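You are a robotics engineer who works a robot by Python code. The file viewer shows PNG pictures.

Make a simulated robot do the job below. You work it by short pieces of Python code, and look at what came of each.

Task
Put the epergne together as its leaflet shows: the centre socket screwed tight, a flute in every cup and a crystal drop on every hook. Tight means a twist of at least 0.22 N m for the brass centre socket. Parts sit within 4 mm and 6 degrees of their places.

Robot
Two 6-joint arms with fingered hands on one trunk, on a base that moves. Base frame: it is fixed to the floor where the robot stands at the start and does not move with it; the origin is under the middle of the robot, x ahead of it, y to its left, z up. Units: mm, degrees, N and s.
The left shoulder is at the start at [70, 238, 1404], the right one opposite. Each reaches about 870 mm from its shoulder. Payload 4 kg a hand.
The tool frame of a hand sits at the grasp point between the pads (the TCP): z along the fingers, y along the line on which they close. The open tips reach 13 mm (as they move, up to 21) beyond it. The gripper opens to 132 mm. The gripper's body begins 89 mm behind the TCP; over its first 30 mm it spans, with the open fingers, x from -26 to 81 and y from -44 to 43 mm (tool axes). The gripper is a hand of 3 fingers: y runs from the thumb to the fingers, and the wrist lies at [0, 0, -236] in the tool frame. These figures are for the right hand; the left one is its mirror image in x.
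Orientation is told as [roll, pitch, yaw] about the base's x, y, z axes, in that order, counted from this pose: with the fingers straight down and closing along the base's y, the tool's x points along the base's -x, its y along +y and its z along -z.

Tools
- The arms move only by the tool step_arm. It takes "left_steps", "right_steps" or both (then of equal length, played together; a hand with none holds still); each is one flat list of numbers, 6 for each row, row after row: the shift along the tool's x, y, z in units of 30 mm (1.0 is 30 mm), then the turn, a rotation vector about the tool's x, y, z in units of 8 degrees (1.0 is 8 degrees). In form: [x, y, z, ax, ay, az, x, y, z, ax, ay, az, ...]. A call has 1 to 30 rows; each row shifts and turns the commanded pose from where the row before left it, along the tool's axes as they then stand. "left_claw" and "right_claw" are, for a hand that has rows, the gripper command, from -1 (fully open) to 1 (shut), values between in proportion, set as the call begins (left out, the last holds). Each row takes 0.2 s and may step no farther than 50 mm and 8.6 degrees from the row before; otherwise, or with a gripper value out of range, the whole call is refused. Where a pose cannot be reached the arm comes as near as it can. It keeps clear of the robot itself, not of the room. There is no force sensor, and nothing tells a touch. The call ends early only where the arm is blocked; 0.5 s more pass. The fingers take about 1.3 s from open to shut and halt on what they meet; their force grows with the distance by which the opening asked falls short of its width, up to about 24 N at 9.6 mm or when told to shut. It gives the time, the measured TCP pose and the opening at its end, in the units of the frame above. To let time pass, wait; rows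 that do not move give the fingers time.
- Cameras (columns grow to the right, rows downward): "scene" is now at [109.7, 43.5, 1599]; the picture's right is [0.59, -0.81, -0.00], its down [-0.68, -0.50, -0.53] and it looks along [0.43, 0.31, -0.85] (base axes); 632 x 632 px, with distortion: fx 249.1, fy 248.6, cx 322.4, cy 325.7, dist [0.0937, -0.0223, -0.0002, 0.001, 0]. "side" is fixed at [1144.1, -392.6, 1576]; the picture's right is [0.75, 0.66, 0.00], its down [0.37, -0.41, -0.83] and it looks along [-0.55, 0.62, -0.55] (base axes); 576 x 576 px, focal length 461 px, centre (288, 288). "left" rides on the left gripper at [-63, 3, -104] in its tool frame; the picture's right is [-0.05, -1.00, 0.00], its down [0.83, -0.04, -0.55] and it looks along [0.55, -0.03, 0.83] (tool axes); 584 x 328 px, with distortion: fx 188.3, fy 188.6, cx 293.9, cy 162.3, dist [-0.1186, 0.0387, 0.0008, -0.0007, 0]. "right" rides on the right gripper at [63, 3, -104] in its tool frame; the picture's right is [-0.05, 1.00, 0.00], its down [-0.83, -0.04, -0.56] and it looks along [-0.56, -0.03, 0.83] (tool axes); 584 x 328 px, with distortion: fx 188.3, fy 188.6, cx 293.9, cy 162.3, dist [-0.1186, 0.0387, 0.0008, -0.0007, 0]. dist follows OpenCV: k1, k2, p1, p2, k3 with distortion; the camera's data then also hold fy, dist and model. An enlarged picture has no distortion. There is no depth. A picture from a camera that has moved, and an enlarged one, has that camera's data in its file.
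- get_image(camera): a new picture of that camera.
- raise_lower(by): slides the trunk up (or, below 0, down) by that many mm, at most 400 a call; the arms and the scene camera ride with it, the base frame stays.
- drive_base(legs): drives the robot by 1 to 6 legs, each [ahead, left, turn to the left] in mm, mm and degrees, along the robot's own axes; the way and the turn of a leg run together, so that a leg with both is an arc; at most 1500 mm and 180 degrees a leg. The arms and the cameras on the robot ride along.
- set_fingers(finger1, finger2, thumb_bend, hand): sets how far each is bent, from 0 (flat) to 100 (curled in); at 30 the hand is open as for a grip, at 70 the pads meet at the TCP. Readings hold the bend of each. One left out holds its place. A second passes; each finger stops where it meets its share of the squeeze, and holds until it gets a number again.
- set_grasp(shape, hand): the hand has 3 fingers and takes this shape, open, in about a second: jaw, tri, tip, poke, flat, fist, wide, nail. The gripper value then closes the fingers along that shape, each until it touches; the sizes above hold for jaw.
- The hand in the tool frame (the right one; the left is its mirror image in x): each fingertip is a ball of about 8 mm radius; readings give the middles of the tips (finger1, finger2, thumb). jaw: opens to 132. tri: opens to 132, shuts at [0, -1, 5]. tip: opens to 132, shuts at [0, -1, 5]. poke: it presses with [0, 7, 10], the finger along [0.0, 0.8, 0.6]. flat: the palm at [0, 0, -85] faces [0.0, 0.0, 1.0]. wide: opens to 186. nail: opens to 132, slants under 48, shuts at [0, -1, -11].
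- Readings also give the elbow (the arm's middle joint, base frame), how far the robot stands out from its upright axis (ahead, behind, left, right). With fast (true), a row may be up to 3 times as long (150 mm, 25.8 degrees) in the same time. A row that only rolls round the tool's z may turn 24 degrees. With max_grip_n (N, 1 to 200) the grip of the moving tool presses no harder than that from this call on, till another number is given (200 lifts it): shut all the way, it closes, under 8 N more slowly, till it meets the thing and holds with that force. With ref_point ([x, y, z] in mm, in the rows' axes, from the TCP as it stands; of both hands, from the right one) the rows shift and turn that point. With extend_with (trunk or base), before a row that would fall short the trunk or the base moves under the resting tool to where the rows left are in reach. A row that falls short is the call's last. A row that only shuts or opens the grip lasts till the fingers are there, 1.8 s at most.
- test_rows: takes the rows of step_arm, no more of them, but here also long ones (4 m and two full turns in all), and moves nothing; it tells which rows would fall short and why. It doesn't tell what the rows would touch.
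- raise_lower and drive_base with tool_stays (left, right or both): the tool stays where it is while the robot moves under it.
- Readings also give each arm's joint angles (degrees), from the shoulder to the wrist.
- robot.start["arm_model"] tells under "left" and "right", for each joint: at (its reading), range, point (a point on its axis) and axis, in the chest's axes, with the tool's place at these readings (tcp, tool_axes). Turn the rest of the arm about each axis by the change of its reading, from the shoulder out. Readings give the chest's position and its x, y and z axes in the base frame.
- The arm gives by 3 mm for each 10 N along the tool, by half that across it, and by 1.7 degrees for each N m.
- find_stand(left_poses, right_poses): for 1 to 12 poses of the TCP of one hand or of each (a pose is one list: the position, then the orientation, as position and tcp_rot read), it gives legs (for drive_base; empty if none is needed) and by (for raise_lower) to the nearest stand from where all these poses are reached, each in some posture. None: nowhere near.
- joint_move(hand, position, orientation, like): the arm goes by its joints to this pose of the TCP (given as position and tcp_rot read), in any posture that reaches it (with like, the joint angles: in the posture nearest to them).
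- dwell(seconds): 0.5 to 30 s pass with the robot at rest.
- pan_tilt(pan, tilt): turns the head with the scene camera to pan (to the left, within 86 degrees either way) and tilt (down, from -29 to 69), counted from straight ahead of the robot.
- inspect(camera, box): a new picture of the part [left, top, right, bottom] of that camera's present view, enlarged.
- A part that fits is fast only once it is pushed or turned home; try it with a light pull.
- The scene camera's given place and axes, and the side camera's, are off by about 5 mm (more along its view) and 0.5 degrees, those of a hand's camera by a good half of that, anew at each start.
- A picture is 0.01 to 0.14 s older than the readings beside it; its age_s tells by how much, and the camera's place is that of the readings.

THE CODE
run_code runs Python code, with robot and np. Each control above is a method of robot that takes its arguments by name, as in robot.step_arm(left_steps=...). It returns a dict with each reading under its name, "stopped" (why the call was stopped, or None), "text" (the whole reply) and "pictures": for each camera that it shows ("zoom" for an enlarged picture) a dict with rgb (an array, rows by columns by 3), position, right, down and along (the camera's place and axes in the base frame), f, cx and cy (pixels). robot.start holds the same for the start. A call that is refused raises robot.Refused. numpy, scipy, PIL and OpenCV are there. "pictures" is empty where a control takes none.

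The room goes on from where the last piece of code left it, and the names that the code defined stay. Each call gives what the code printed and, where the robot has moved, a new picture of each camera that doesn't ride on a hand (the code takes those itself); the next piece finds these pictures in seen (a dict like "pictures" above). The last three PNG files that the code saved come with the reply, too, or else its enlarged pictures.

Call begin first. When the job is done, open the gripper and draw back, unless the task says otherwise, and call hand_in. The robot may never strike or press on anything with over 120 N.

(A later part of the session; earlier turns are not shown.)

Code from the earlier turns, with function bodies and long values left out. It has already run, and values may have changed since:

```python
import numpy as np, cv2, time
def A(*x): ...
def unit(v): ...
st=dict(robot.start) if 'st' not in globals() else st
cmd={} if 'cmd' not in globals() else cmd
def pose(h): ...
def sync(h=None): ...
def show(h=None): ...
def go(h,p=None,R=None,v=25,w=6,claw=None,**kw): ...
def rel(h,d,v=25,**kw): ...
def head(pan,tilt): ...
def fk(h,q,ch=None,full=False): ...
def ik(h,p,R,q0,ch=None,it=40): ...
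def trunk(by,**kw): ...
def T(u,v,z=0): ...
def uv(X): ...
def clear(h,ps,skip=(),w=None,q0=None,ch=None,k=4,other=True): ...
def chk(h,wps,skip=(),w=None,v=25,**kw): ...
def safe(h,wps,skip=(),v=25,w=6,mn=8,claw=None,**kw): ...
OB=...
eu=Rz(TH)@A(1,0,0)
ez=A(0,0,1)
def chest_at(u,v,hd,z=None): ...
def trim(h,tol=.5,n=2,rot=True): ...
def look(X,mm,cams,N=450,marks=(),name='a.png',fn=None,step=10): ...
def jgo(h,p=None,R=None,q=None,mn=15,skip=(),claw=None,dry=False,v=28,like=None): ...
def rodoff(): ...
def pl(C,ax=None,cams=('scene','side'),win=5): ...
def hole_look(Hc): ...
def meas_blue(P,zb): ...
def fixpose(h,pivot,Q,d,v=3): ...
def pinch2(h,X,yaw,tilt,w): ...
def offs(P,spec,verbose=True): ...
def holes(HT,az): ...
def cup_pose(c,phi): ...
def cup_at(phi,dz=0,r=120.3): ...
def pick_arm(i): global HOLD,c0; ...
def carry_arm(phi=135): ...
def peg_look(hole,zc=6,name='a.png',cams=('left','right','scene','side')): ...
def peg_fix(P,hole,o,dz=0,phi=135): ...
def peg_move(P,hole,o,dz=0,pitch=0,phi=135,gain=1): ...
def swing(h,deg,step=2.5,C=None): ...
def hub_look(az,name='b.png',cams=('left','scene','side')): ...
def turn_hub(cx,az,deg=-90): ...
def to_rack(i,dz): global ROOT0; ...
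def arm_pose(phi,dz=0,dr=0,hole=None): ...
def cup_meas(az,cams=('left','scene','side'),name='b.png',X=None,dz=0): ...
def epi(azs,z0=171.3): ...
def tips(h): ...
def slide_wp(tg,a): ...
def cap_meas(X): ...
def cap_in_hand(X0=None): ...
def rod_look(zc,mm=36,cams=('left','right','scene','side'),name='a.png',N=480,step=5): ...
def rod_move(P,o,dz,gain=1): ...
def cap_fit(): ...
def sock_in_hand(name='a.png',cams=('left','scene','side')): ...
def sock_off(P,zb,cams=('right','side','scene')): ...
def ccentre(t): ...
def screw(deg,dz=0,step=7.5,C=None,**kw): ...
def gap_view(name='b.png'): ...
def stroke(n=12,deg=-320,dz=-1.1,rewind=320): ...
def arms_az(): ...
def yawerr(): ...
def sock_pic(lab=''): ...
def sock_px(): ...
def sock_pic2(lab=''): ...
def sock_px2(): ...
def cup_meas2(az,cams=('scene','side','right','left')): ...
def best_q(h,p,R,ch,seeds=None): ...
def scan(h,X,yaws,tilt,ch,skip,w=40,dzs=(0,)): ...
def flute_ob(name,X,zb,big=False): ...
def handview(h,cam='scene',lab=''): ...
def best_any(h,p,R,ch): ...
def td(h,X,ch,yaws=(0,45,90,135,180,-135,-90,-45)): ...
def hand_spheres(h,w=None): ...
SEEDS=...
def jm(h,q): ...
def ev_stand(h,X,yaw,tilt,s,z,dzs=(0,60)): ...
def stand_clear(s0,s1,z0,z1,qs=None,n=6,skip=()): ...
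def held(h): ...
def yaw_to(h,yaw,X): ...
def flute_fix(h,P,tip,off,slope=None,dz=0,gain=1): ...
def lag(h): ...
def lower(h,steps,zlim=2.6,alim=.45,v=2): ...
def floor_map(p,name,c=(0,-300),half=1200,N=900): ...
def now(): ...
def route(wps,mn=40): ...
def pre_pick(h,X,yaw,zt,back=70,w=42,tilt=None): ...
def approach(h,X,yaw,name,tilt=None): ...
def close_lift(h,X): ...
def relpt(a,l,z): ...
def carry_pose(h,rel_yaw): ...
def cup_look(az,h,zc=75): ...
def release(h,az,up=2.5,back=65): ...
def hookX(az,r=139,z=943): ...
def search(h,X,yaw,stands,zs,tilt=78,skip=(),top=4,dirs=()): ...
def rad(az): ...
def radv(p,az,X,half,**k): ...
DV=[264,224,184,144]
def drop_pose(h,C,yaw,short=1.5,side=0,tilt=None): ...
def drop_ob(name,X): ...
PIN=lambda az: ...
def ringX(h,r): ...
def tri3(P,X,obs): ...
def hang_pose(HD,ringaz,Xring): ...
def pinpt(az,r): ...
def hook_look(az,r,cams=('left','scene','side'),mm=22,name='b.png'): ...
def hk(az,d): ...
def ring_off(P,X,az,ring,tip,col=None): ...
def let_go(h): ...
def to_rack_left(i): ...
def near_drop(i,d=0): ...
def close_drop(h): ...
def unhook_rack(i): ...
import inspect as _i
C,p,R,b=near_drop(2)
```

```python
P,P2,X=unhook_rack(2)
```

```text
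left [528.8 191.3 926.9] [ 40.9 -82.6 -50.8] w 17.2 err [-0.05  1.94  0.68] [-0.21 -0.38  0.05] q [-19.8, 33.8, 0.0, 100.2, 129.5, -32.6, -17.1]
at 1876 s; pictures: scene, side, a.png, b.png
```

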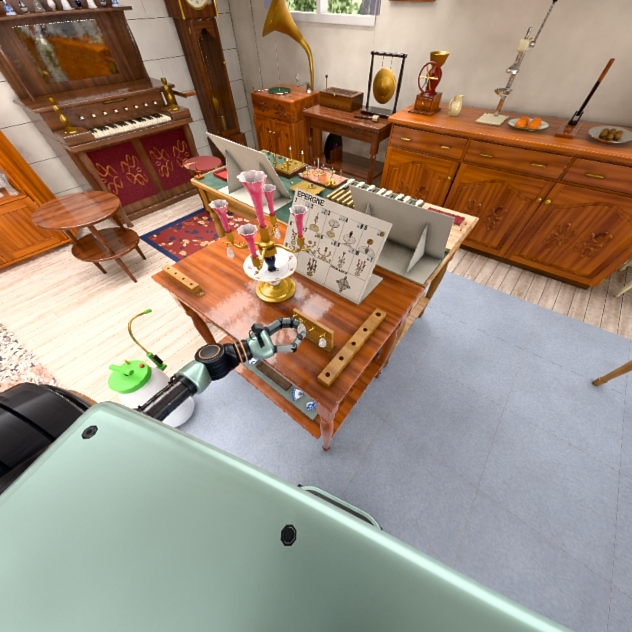

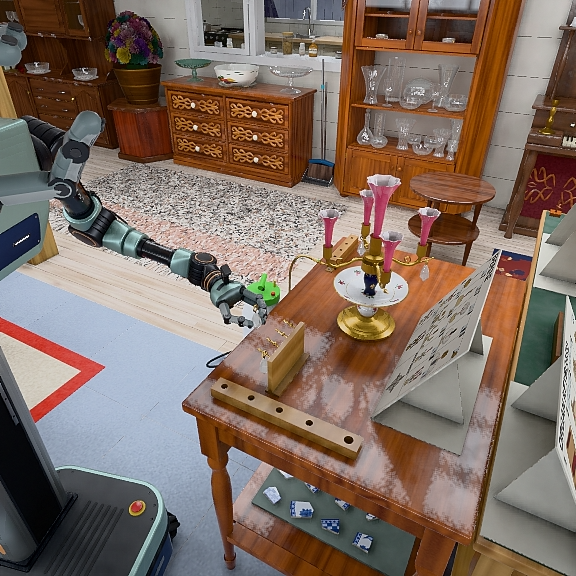

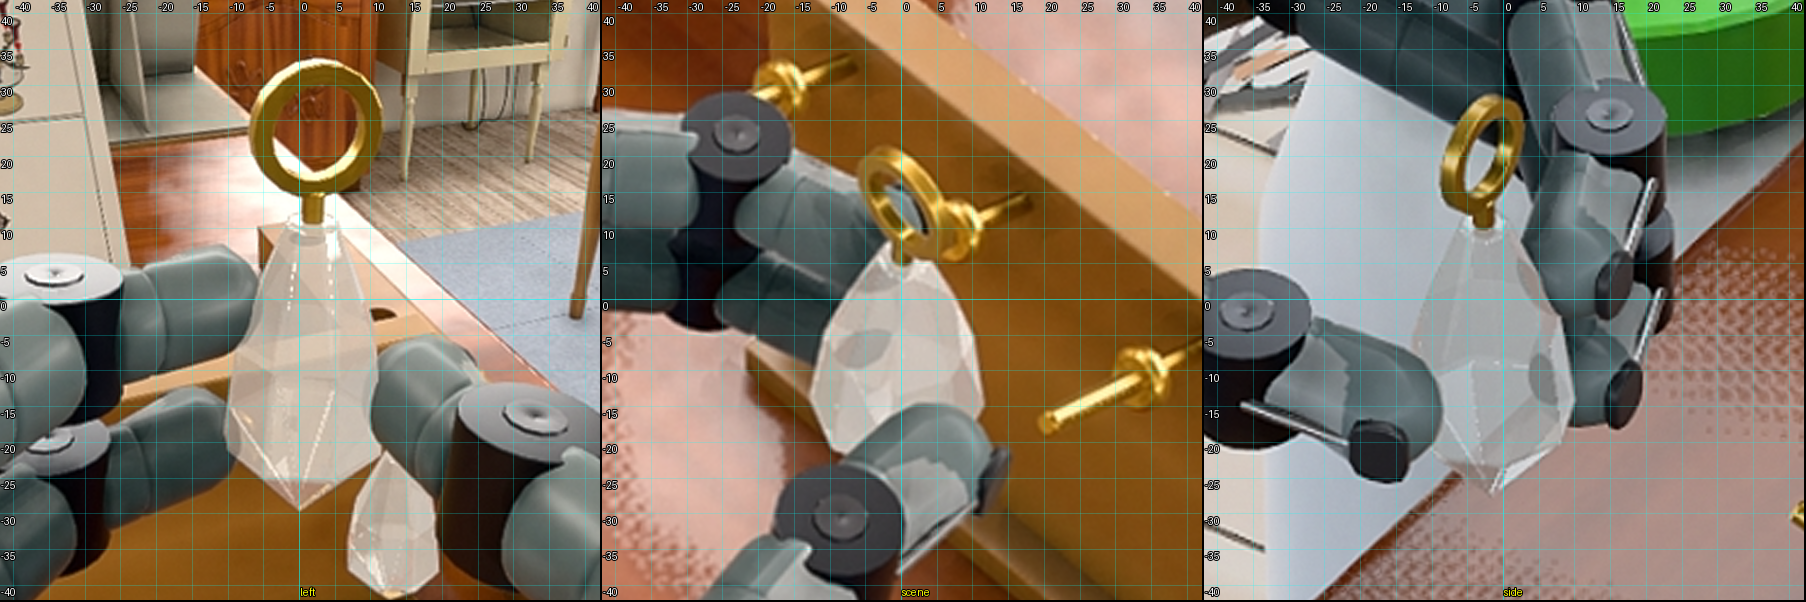

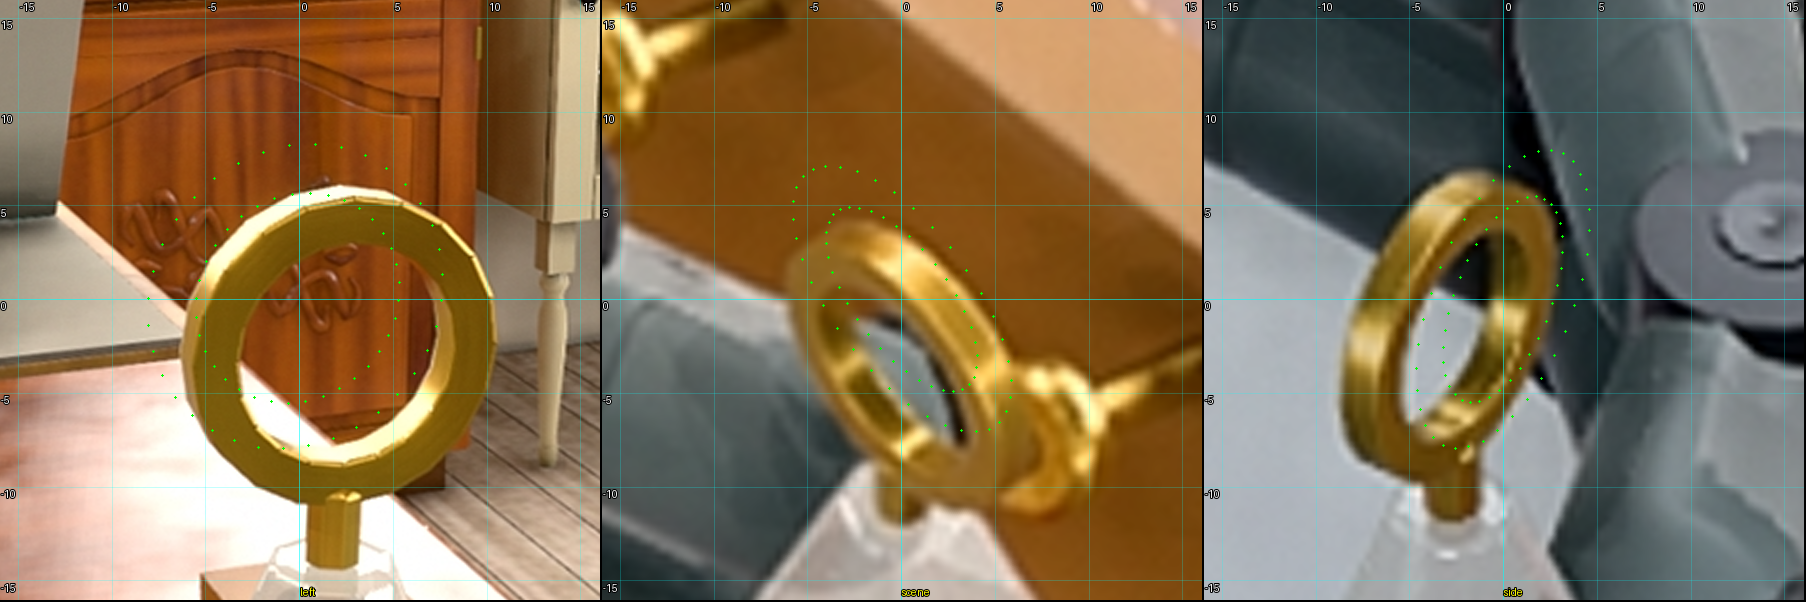

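```python
Xr,res=tri3(P2,X,dict(left=(2.1,-2.5),scene=(0,-3.3),side=(-2.9,-1.4))); print(res)
p,R=pose('left')
HD=dict(h='left',ring=R.T@(Xr-p),ax=R.T@eu,up=R.T@ez); print(HD)
pp,RR=hang_pose(HD,212+180,pinpt(212,166)); print(uv(pp))
pe,_=hang_pose(HD,212+180,pinpt(212,140))
q0=np.array(st['left_joints']) if 'left_joints' in st else None
print([k for k in st.keys()])
for s in [(-330,-100,25),(-330,-60,25),(-330,-20,25),(-335,-140,25),(-335,-60,15),(-335,0,15),(-335,60,15),(-350,-150,35)]:
  for z in (1200,1250,1296):
    ch=chest_at(*s,z); q=best_q('left',pp,RR,ch,SEEDS[:6])
    if q is None: print(s,z,None); continue
    q1,e1=ik('left',pe,RR,q,ch); q2,e2=ik('left',pp+rad(212)*60,RR,q,ch)
    print(s,z,q.round(),round(jm('left',q)),round(jm('left',q1)),round(jm('left',q2)),round(e1),round(e2))
```

```text
[0.3 0.4 0.4]
{'h': 'left', 'ring': array([-36.56,   0.98,   2.87]), 'ax': array([-0.06,  0.39,  0.92]), 'up': array([-0.99,  0.08, -0.1 ])}
[112.85 395.46 956.53]
['stopped', 'text', 'clock', 'left_position', 'left_tcp_rot', 'left_width', 'left_shape', 'left_bend', 'left_fingertips', 'left_joint angles', 'left_elbow', 'right_position', 'right_tcp_rot', 'right_width', 'right_shape', 'right_bend', 'right_fingertips', 'right_joint angles', 'right_elbow', 'trunk travel left (down, up)', 'robot x, y, heading', 'stands out', 'chest position', 'chest axes', 'head pan, tilt', 'pictures', 'arm_model', 'right hand out of reach, approached as far as the arm can', "right joints allow a turn about the tool's z of", "left joints allow a turn about the tool's z of", 'left hand out of reach, approached as far as the arm can', 'taken', '2.80 times; it has an f, cx and cy of its own']
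(-330, -100, 25) 1200 [ -4.  24.   0. 114.  38. -25.  73.] 20 20 16 0 0
(-330, -100, 25) 1250 [ -5.  20.   0. 107.  51. -19.  55.] 14 14 10 0 0
(-330, -100, 25) 1296 [ -6.  17.   0. 100.  72. -16.  30.] 11 12 7 0 0
(-330, -60, 25) 1200 [ -6.  15.   0. 119.  33. -28.  70.] 23 22 15 0 0
(-330, -60, 25) 1250 [ -8.  13.   0. 112.  43. -21.  56.] 16 16 14 0 0
(-330, -60, 25) 1296 [ -9.  11.   0. 104.  61. -17.  35.] 12 12 9 0 0
(-330, -20, 25) 1200 [ -9.   5.   0. 122.  30. -32.  63.] 15 15 12 0 0
(-330, -20, 25) 1250 [-11.   4.   0. 115.  40. -24.  51.] 14 14 12 0 0
(-330, -20, 25) 1296 [-12.   4.   0. 107.  55. -18.  33.] 13 13 12 0 0
(-335, -140, 25) 1200 [ -0.  29.   0. 108.  48. -22.  68.] 17 18 12 0 0
(-335, -140, 25) 1250 [ -2.  25.   0. 101.  63. -18.  48.] 13 14 7 0 0
(-335, -140, 25) 1296 [ -2.  22.   0.  94.  85. -16.  22.] 11 13 6 0 0
(-335, -60, 15) 1200 [-19.  41.   0. 124. -13. -21. 137.] 16 14 9 0 0
(-335, -60, 15) 1250 [-20.  32.   0. 117. -13. -13. 129.] 8 6 10 0 0
(-335, -60, 15) 1296 [-19.  27.   0. 109. -12.  -5. 122.] 0 -1 1 0 0
(-335, 0, 15) 1200 [-19.  21.   0. 129.   1. -25. 105.] 15 19 6 0 0
(-335, 0, 15) 1250 [-21.  17.   0. 122.   3. -16.  98.] 11 10 8 0 0
(-335, 0, 15) 1296 [-21.  14.   0. 114.  13.  -8.  85.] 3 3 0 0 0
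(-335, 60, 15) 1200 [-21.  -3.   0. 133.  13. -28.  71.] 7 10 0 0 15
(-335, 60, 15) 1250 [-23.  -2.   0. 125.  19. -19.  64.] 7 10 0 0 2
(-335, 60, 15) 1296 [-23.  -2.   0. 117.  33. -11.  50.] 6 5 2 0 0
(-350, -150, 35) 1200 [ 14.   8.   0.  96.  55. -35.  42.] 18 17 21 0 0
(-350, -150, 35) 1250 [ 12.   7.   0.  89.  65. -31.  29.] 17 16 19 0 0
(-350, -150, 35) 1296 [ 12.   7.   0.  81.  78. -28.  13.] 16 15 18 0 0
at 1876 s; pictures: none, as the robot has not moved
```

```python
route([(-350,-150,35)],mn=30)
print(uv(pose('left')[0])); show('left')
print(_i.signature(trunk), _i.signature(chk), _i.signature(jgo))
ch=chest_at(*now(),1200); qt=best_q('left',pp+rad(212)*60,RR,ch,SEEDS[:6]); print(qt.round())
tg=fk('left',qt); print(uv(tg[0])); chk('left',[tg])
print(stand_clear(now(),now(),1296,1200))
```

```text
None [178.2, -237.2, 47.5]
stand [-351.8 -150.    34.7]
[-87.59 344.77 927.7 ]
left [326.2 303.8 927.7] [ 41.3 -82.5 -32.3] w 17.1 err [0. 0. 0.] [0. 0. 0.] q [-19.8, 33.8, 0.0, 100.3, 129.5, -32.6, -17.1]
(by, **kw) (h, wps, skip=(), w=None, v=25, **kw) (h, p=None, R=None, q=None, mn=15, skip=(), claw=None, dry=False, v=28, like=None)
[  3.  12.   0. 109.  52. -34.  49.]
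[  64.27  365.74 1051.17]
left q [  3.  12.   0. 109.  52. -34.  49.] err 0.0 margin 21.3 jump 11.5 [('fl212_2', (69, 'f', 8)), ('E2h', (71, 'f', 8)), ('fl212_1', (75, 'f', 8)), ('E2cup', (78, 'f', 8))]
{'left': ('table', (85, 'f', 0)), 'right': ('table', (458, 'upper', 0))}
at 1878 s; pictures: scene, side
```

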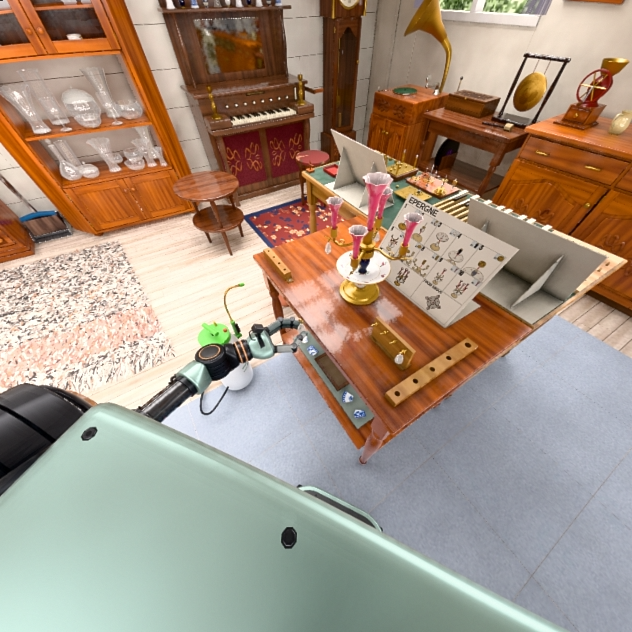

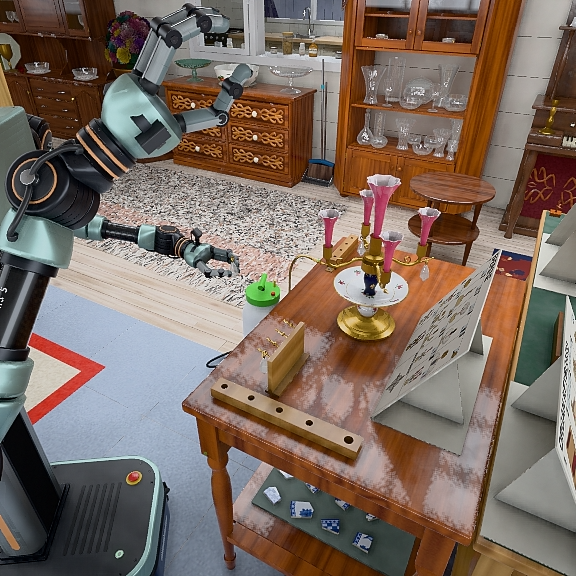

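```python
safe('left',[(tg[0]+rad(212)*25,tg[1])],v=18,mn=45)
print(stand_clear(now(),now(),1296,1200))
trunk(1200-st['chest position'][2])
head(5,40)
safe('left',[(pp+rad(212)*25,RR)],v=12,mn=10); trim('left'); show('left')
X=pinpt(212,168)
P=look(X,50,('left','scene','side'),N=600,name='b.png',step=10,marks=[ringX('left',HD['ring']),pinpt(212,155.5),pinpt(212,135)])
```

```text
{'left': ('E2h', (80, 'f', 0)), 'right': ('table', (458, 'upper', 0))}
left [493.1 380.  956.5] [ 42.5 -82.9 -20.3] w 16.5 err [ 0.41 -0.02 -0.03] [ 0.09 -0.35  0.09] q [8.7, 9.9, 0.0, 102.8, 53.2, -34.5, 45.8]
at 1887 s; pictures: scene, side, b.png
```

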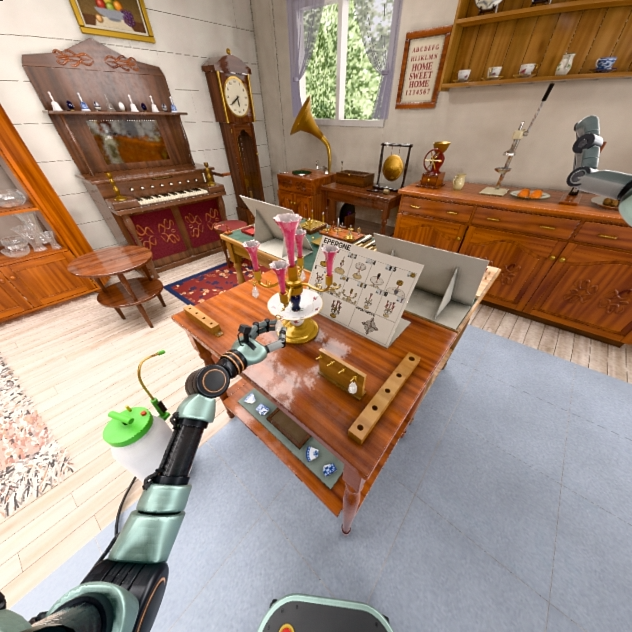

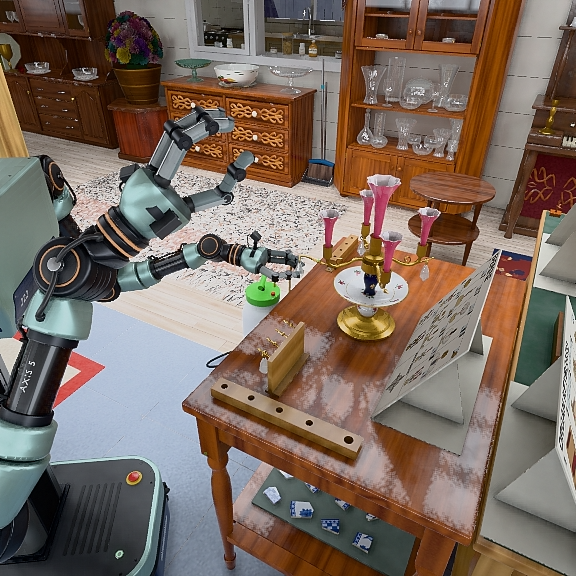

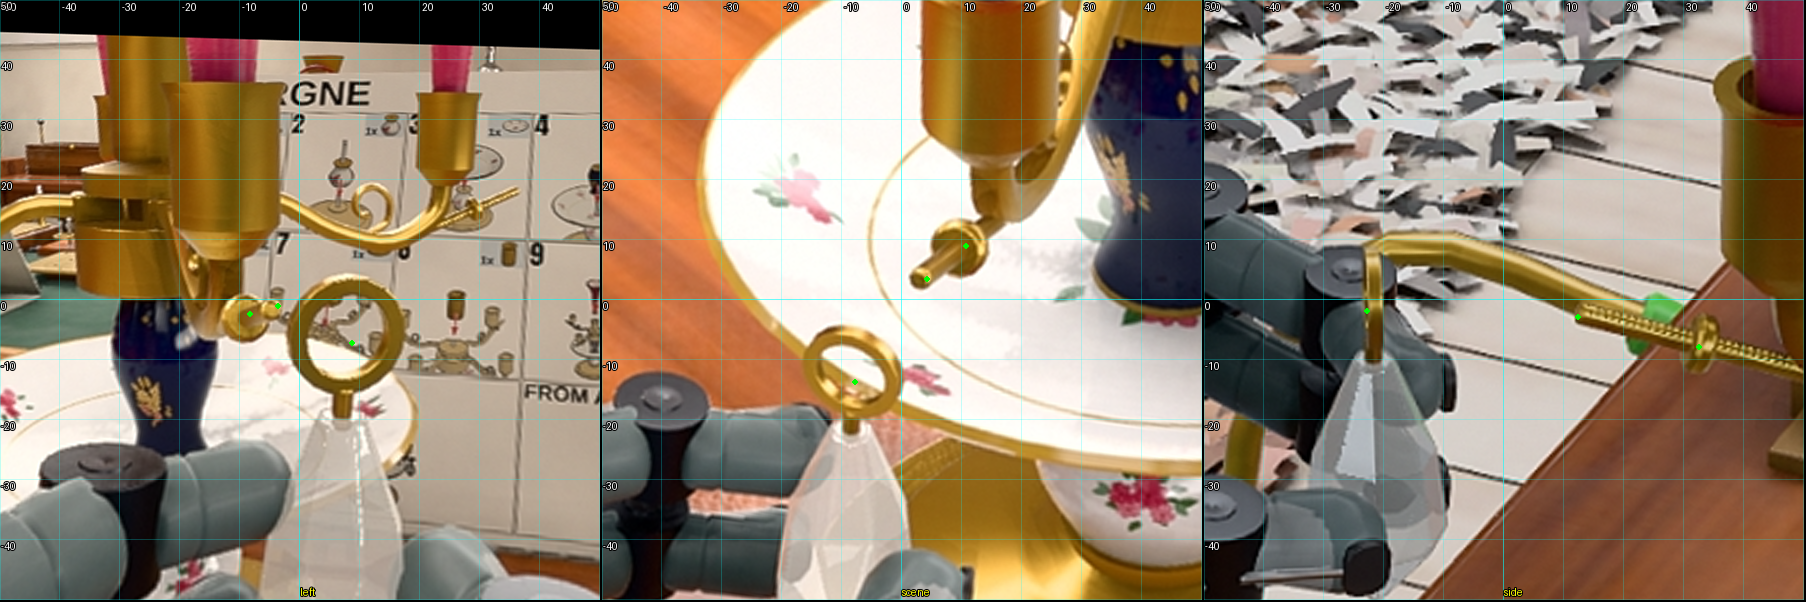

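```python
safe('left',[(pp,RR)],v=6,mn=3); show('left')
P2,X=hook_look(212,158)
```

```text
left [510.6 398.1 957.9] [ 42.9 -82.8 -20.7] w 16.5 err [0.17 0.47 1.37] [ 0.17 -0.27  0.08] q [13.1, 8.7, 0.0, 97.5, 54.1, -34.6, 43.5]
at 1888 s; pictures: scene, side, b.png
```

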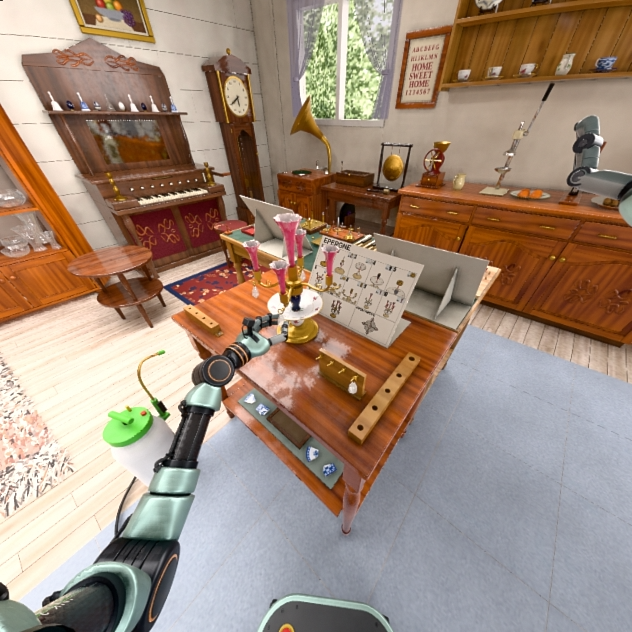

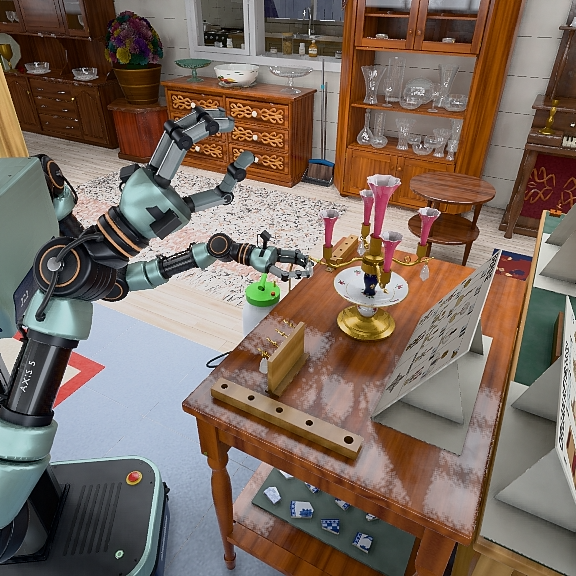

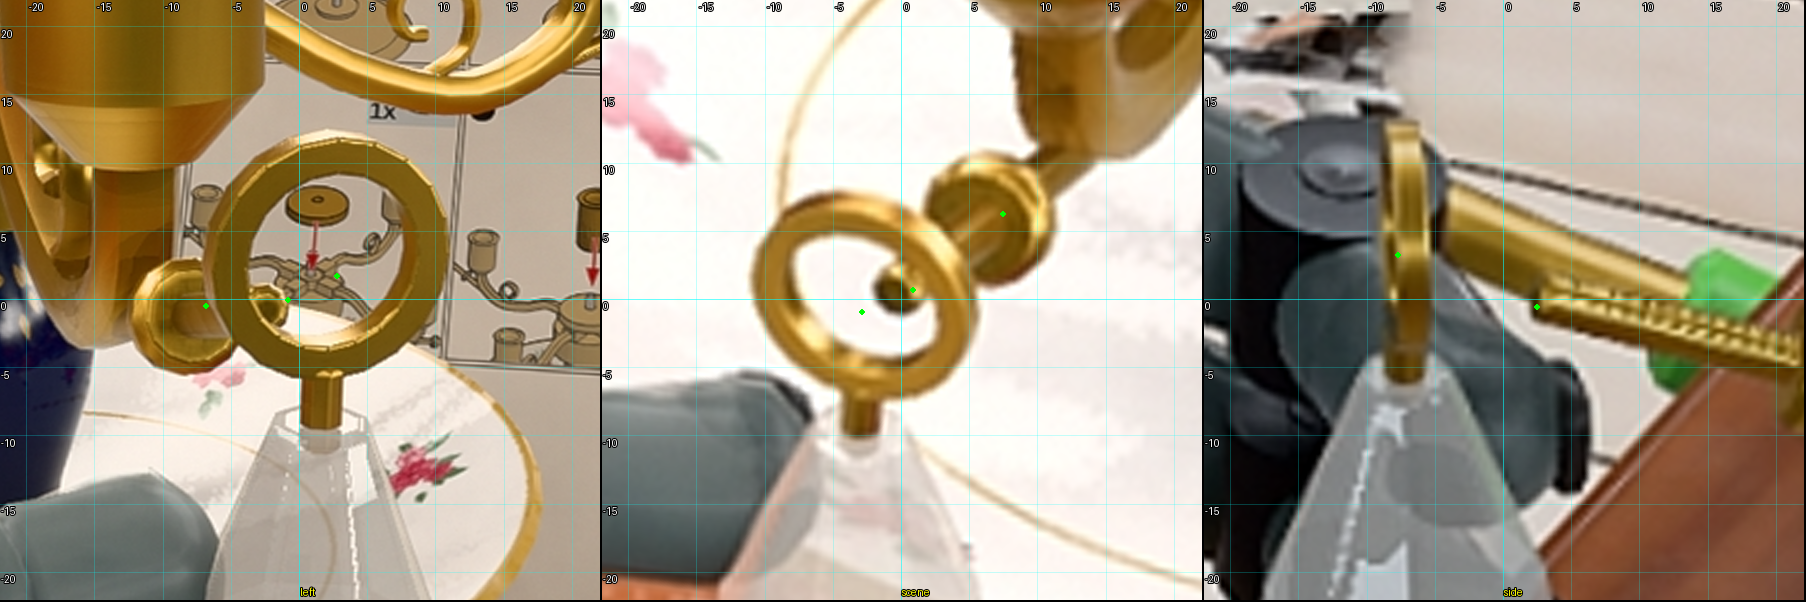

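```python
s_,e_=ring_off(P2,X,212,dict(left=(1.9,3.2),scene=(-2.6,.3),side=(-7.1,4.2)),dict(left=(-2.4,-.5),scene=(-.3,.7),side=(2.6,.1)))
rel('left',-e_-PIN(212)*5,v=3)
P2,X=hook_look(212,156)
```

```text
ring-tip (rad,tan,z) [9.7 1.  6.4] off the pin line [-0.  1.  3.] [0.3 0.2 0.2] [0.1 0.2 0.2] tip [-0.3 -1.5 -0.3]
at 1889 s; pictures: scene, side, b.png
```

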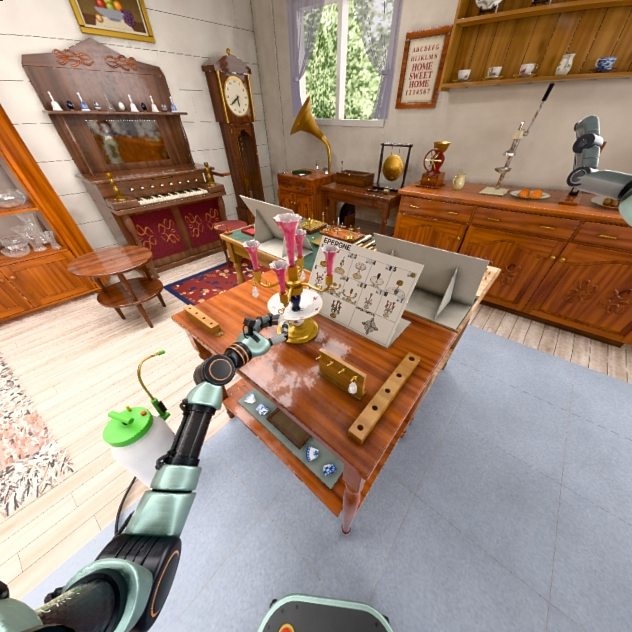

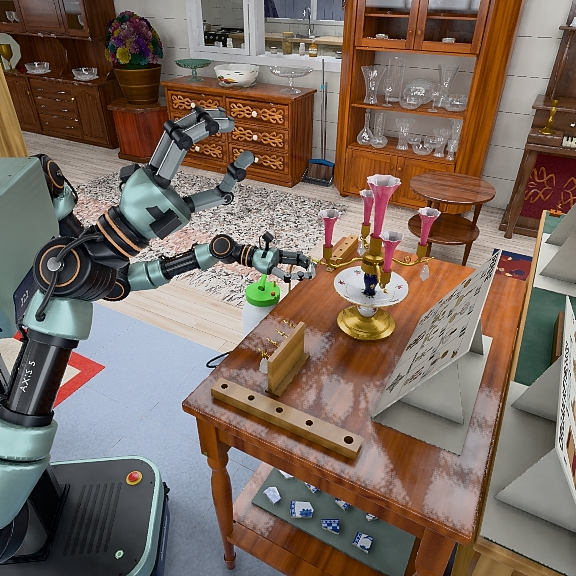

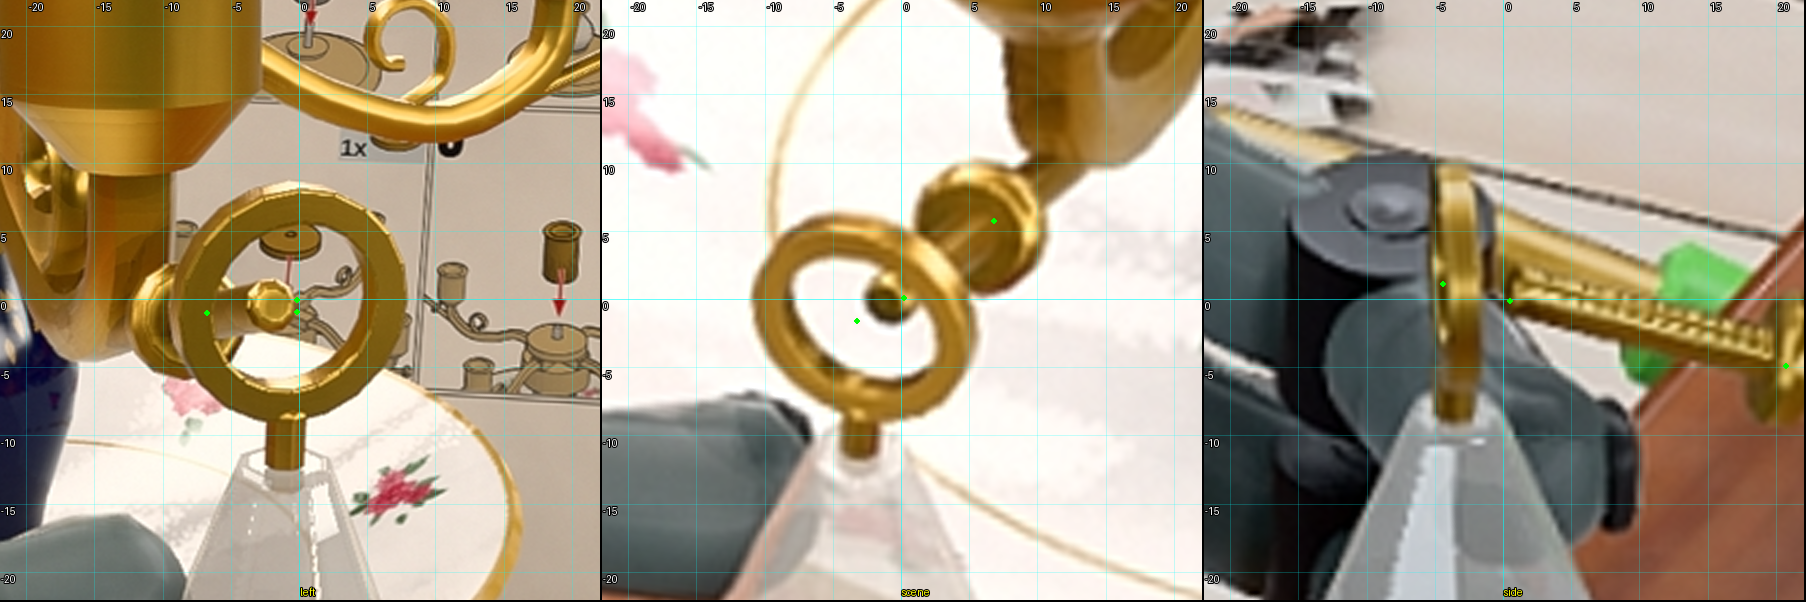

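```python
s_,e_=ring_off(P2,X,212,dict(left=(-.8,-.2),scene=(-2.7,-1.3),side=(-3.4,1.3)),dict(left=(-2.0,-.4),scene=(-.9,.1),side=(.6,.4)))
rel('left',-e_*.7-PIN(212)*12,v=3)
P2,X=hook_look(212,146)
```

```text
ring-tip (rad,tan,z) [ 4.1 -0.3  1.2] off the pin line [-0.  -0.3 -0.2] [0.4 0.4 0. ] [0.3 0.3 0.1] tip [-0.4 -1.5 -0.4]
at 1891 s; pictures: scene, side, b.png
```

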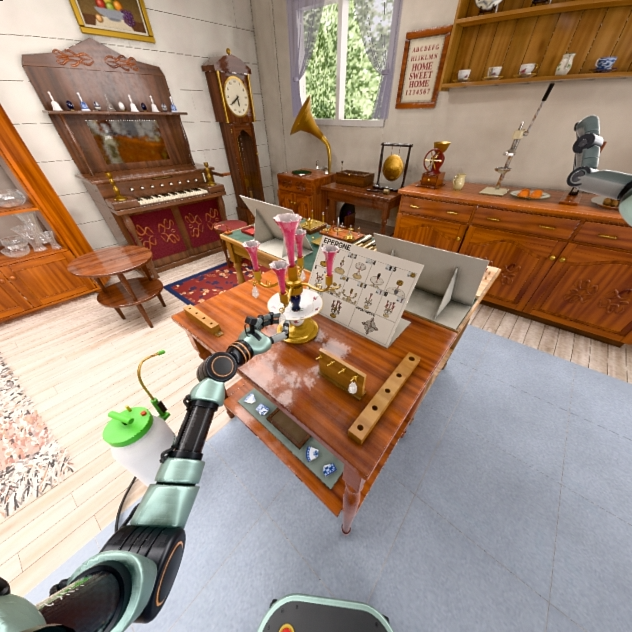

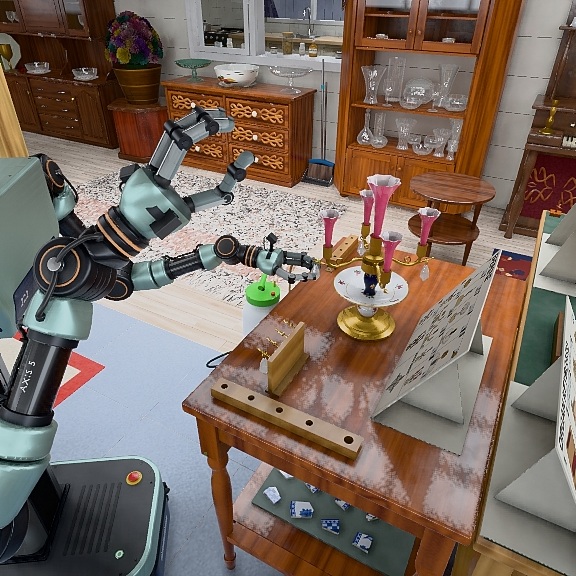

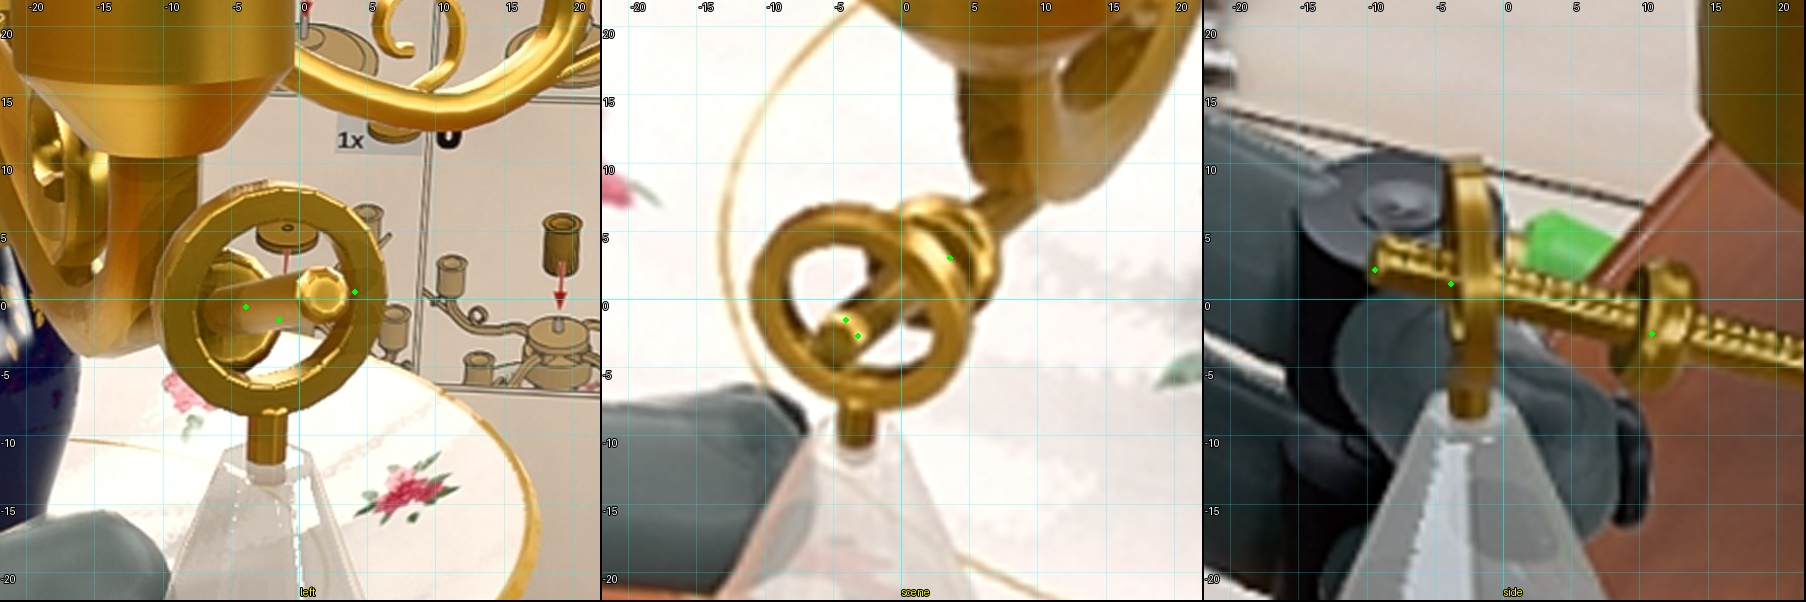

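```python
rel('left',-PIN(212)*8.5+np.cross(ez,rad(212))*.4,v=3)
rel('left',-ez*3.2,v=2)
P2,X=hook_look(212,142)
```

```text
at 1893 s; pictures: scene, side, b.png
```

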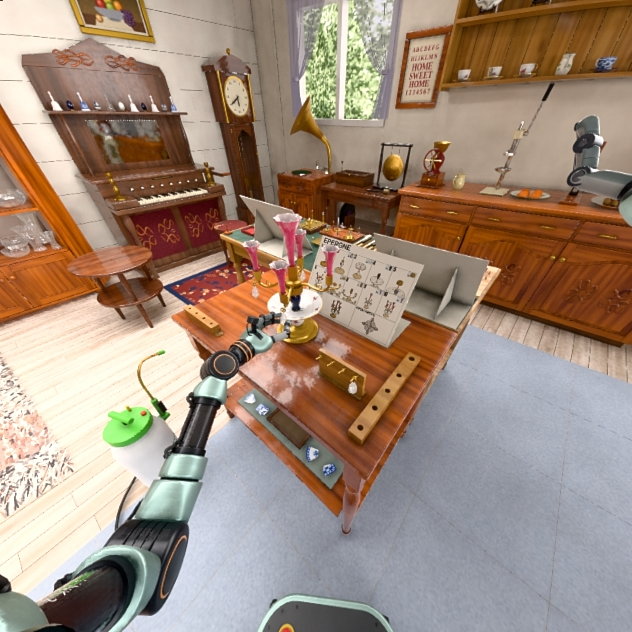

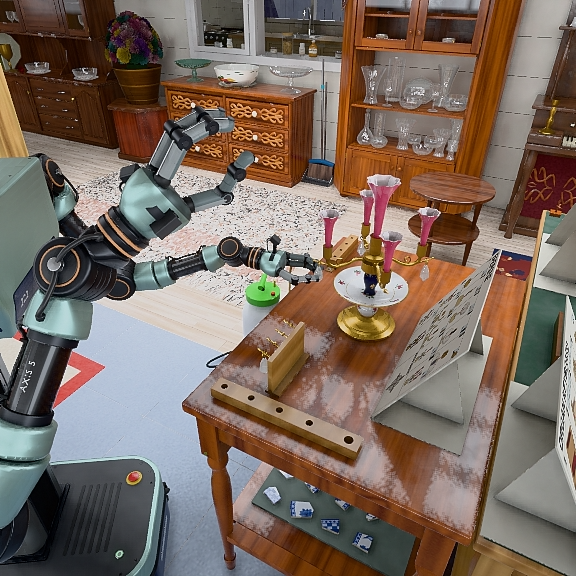

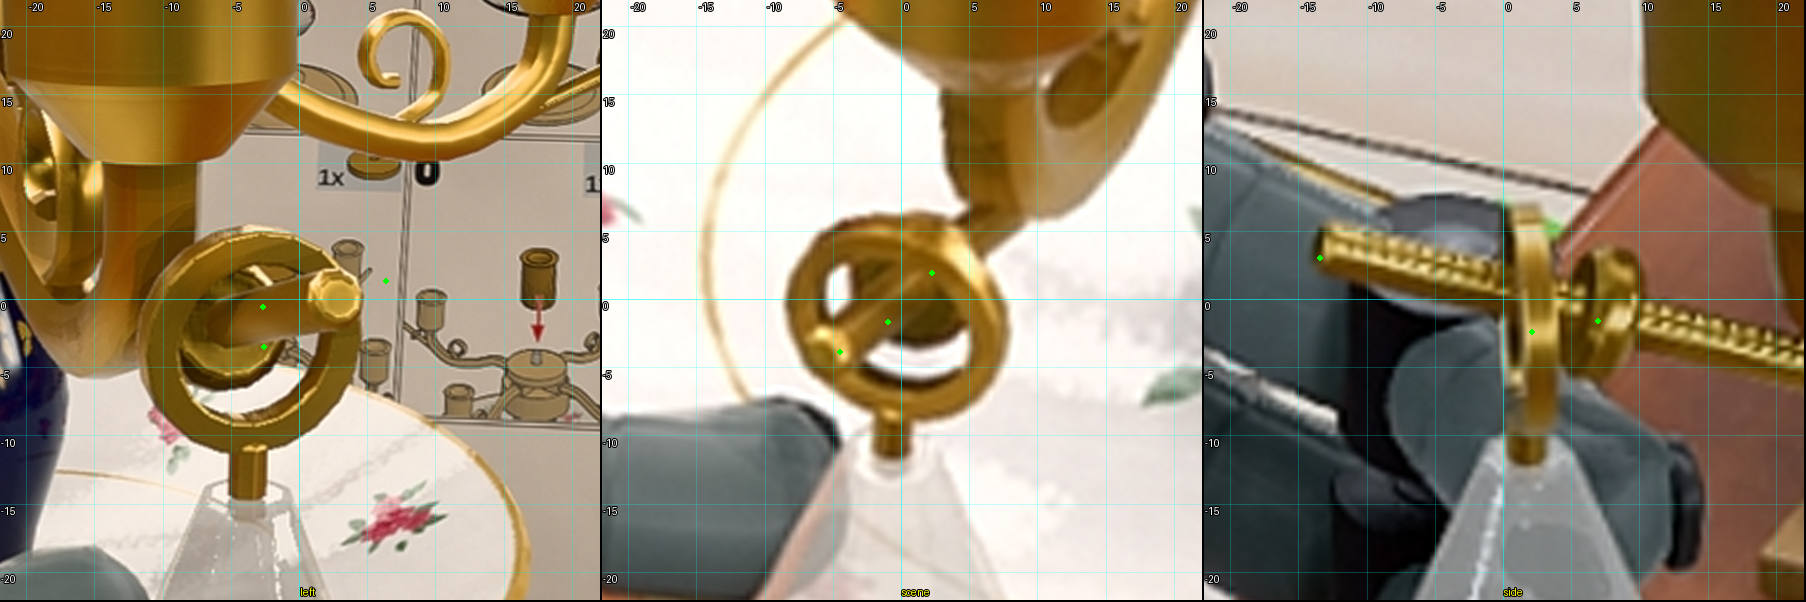

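```python
rel('left',-ez*.6,v=2)
let_go('left'); sync('left'); show('left')
drop_ob('hd212',hookX(212,140,940))
X=hookX(212,140,958)
P=look(X,45,('left','scene','side'),N=600,name='b.png',step=5)
```

```text
left [528.2 417.3 942.8] [ 42.7 -82.9 -20.6] w 32.9 err [0. 0. 0.] [0. 0. 0.] q [16.8, 7.7, 0.0, 89.7, 58.7, -32.9, 36.7]
at 1899 s; pictures: scene, side, b.png
```

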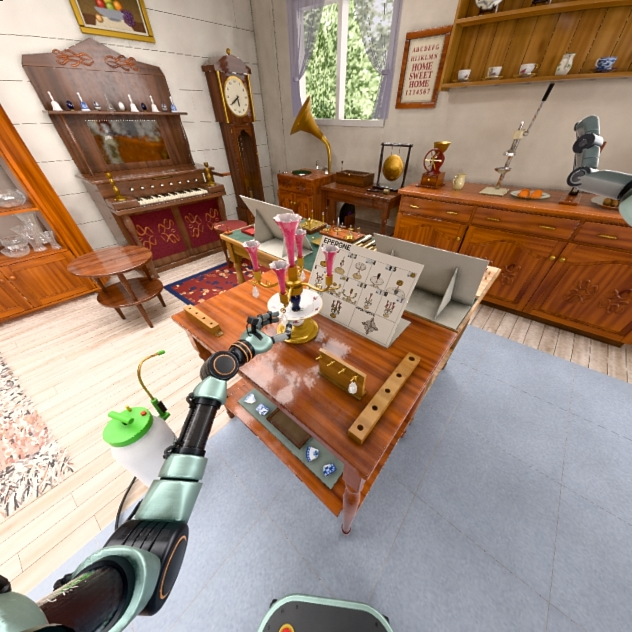

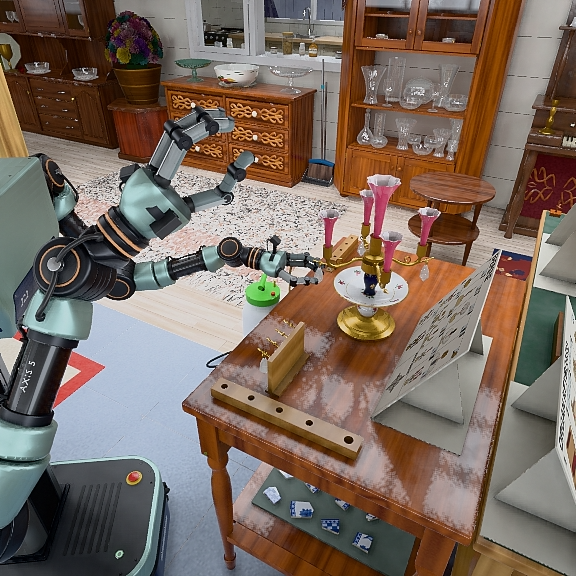

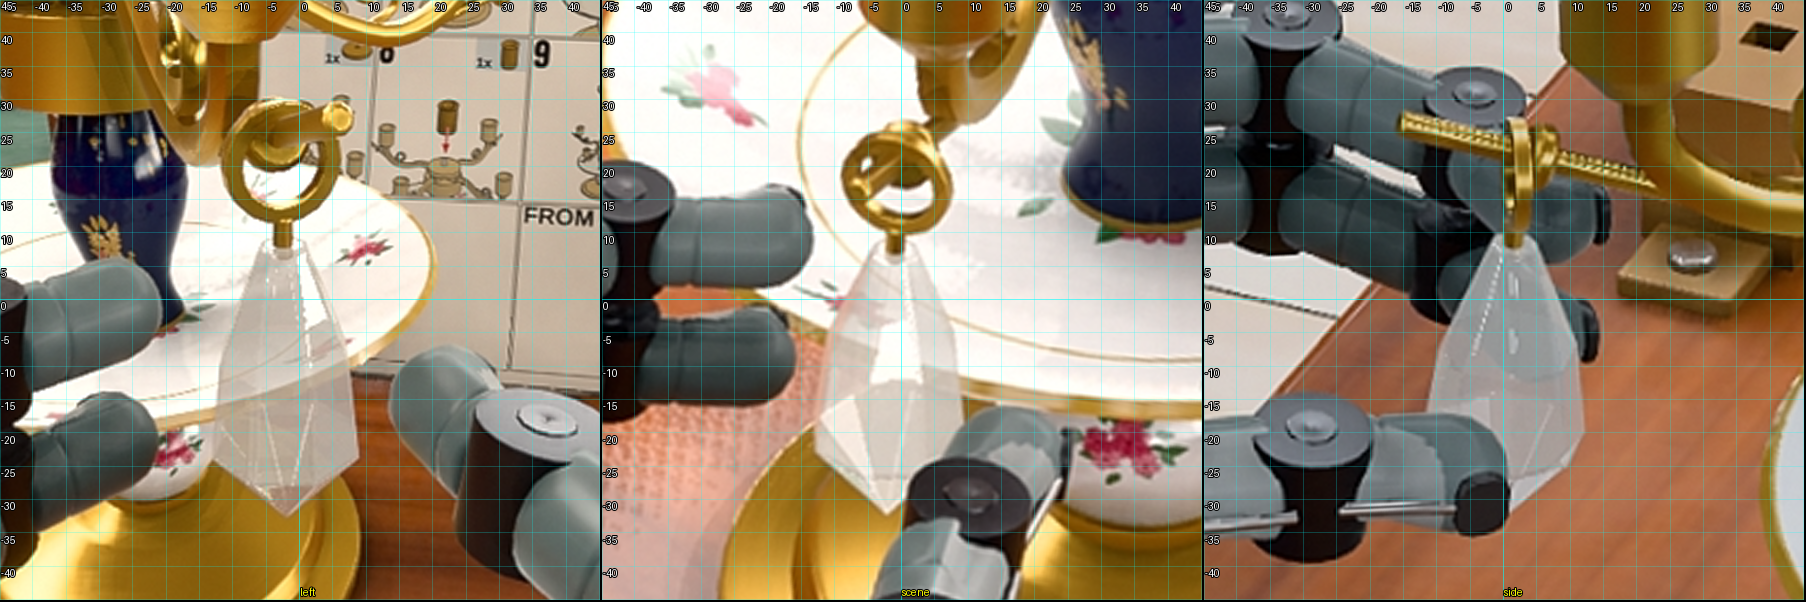

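```python
p,R=cmd['left']; b=unit(A(R[0,2],R[1,2],0))
safe('left',[(p-b*25,R)],v=6,mn=1)
safe('left',[(p-b*80,R)],v=12,mn=1); show('left')
X=hookX(212,140,958)
P=look(X,45,('left','scene','side'),N=600,name='b.png',step=5)
print(OB['fluterack'],OB['droprack'],OB['dropbase'])
i=3;SA=(-335,-120+DV[i]-264,15); C=T(135.5,DV[i]+.5,839)
p3,R3=drop_pose('left',C,-22.5,side=1,short=2.3); ch=chest_at(*SA,1296); q=best_q('left',p3,R3,ch,SEEDS); print(q.round())
print(clear('left',[(p3,R3)],('dr3a','dr3b','dr3c'),w=31,q0=q,ch=ch,other=False,k=4))
```

```text
left [451.9 386.3 943.8] [ 41.8 -82.7 -19.6] w 32.9 err [-2.29 -0.62  1.  ] [-0.04  0.23  0.11] q [3.8, 17.5, 0.0, 104.9, 61.2, -30.6, 44.7]
('box', array([694.12, 106.64, 793.25]), array([[ 0.98, -0.22,  0.  ],
       [ 0.22,  0.98,  0.  ],
       [ 0.  ,  0.  ,  1.  ]]), array([172.5 ,  21.  ,  12.75])) ('box', array([600.29, 221.71, 832.75]), array([[ 0.98, -0.22,  0.  ],
       [ 0.22,  0.98,  0.  ],
       [ 0.  ,  0.  ,  1.  ]]), array([ 6.5 , 81.  , 52.25])) ('box', array([604.19, 222.6 , 784.75]), array([[ 0.98, -0.22,  0.  ],
       [ 0.22,  0.98,  0.  ],
       [ 0.  ,  0.  ,  1.  ]]), array([20.5 , 82.  ,  4.25]))
[ -4.  21.   0.  73. 124. -45. -27.]
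[('droprack', (3, 'f', 0)), ('table', (17, 'lump', 0)), ('dropbase', (32, 'f', 0)), ('fluterack', (34, 'th', 0))]
at 1902 s; pictures: scene, side, b.png
```

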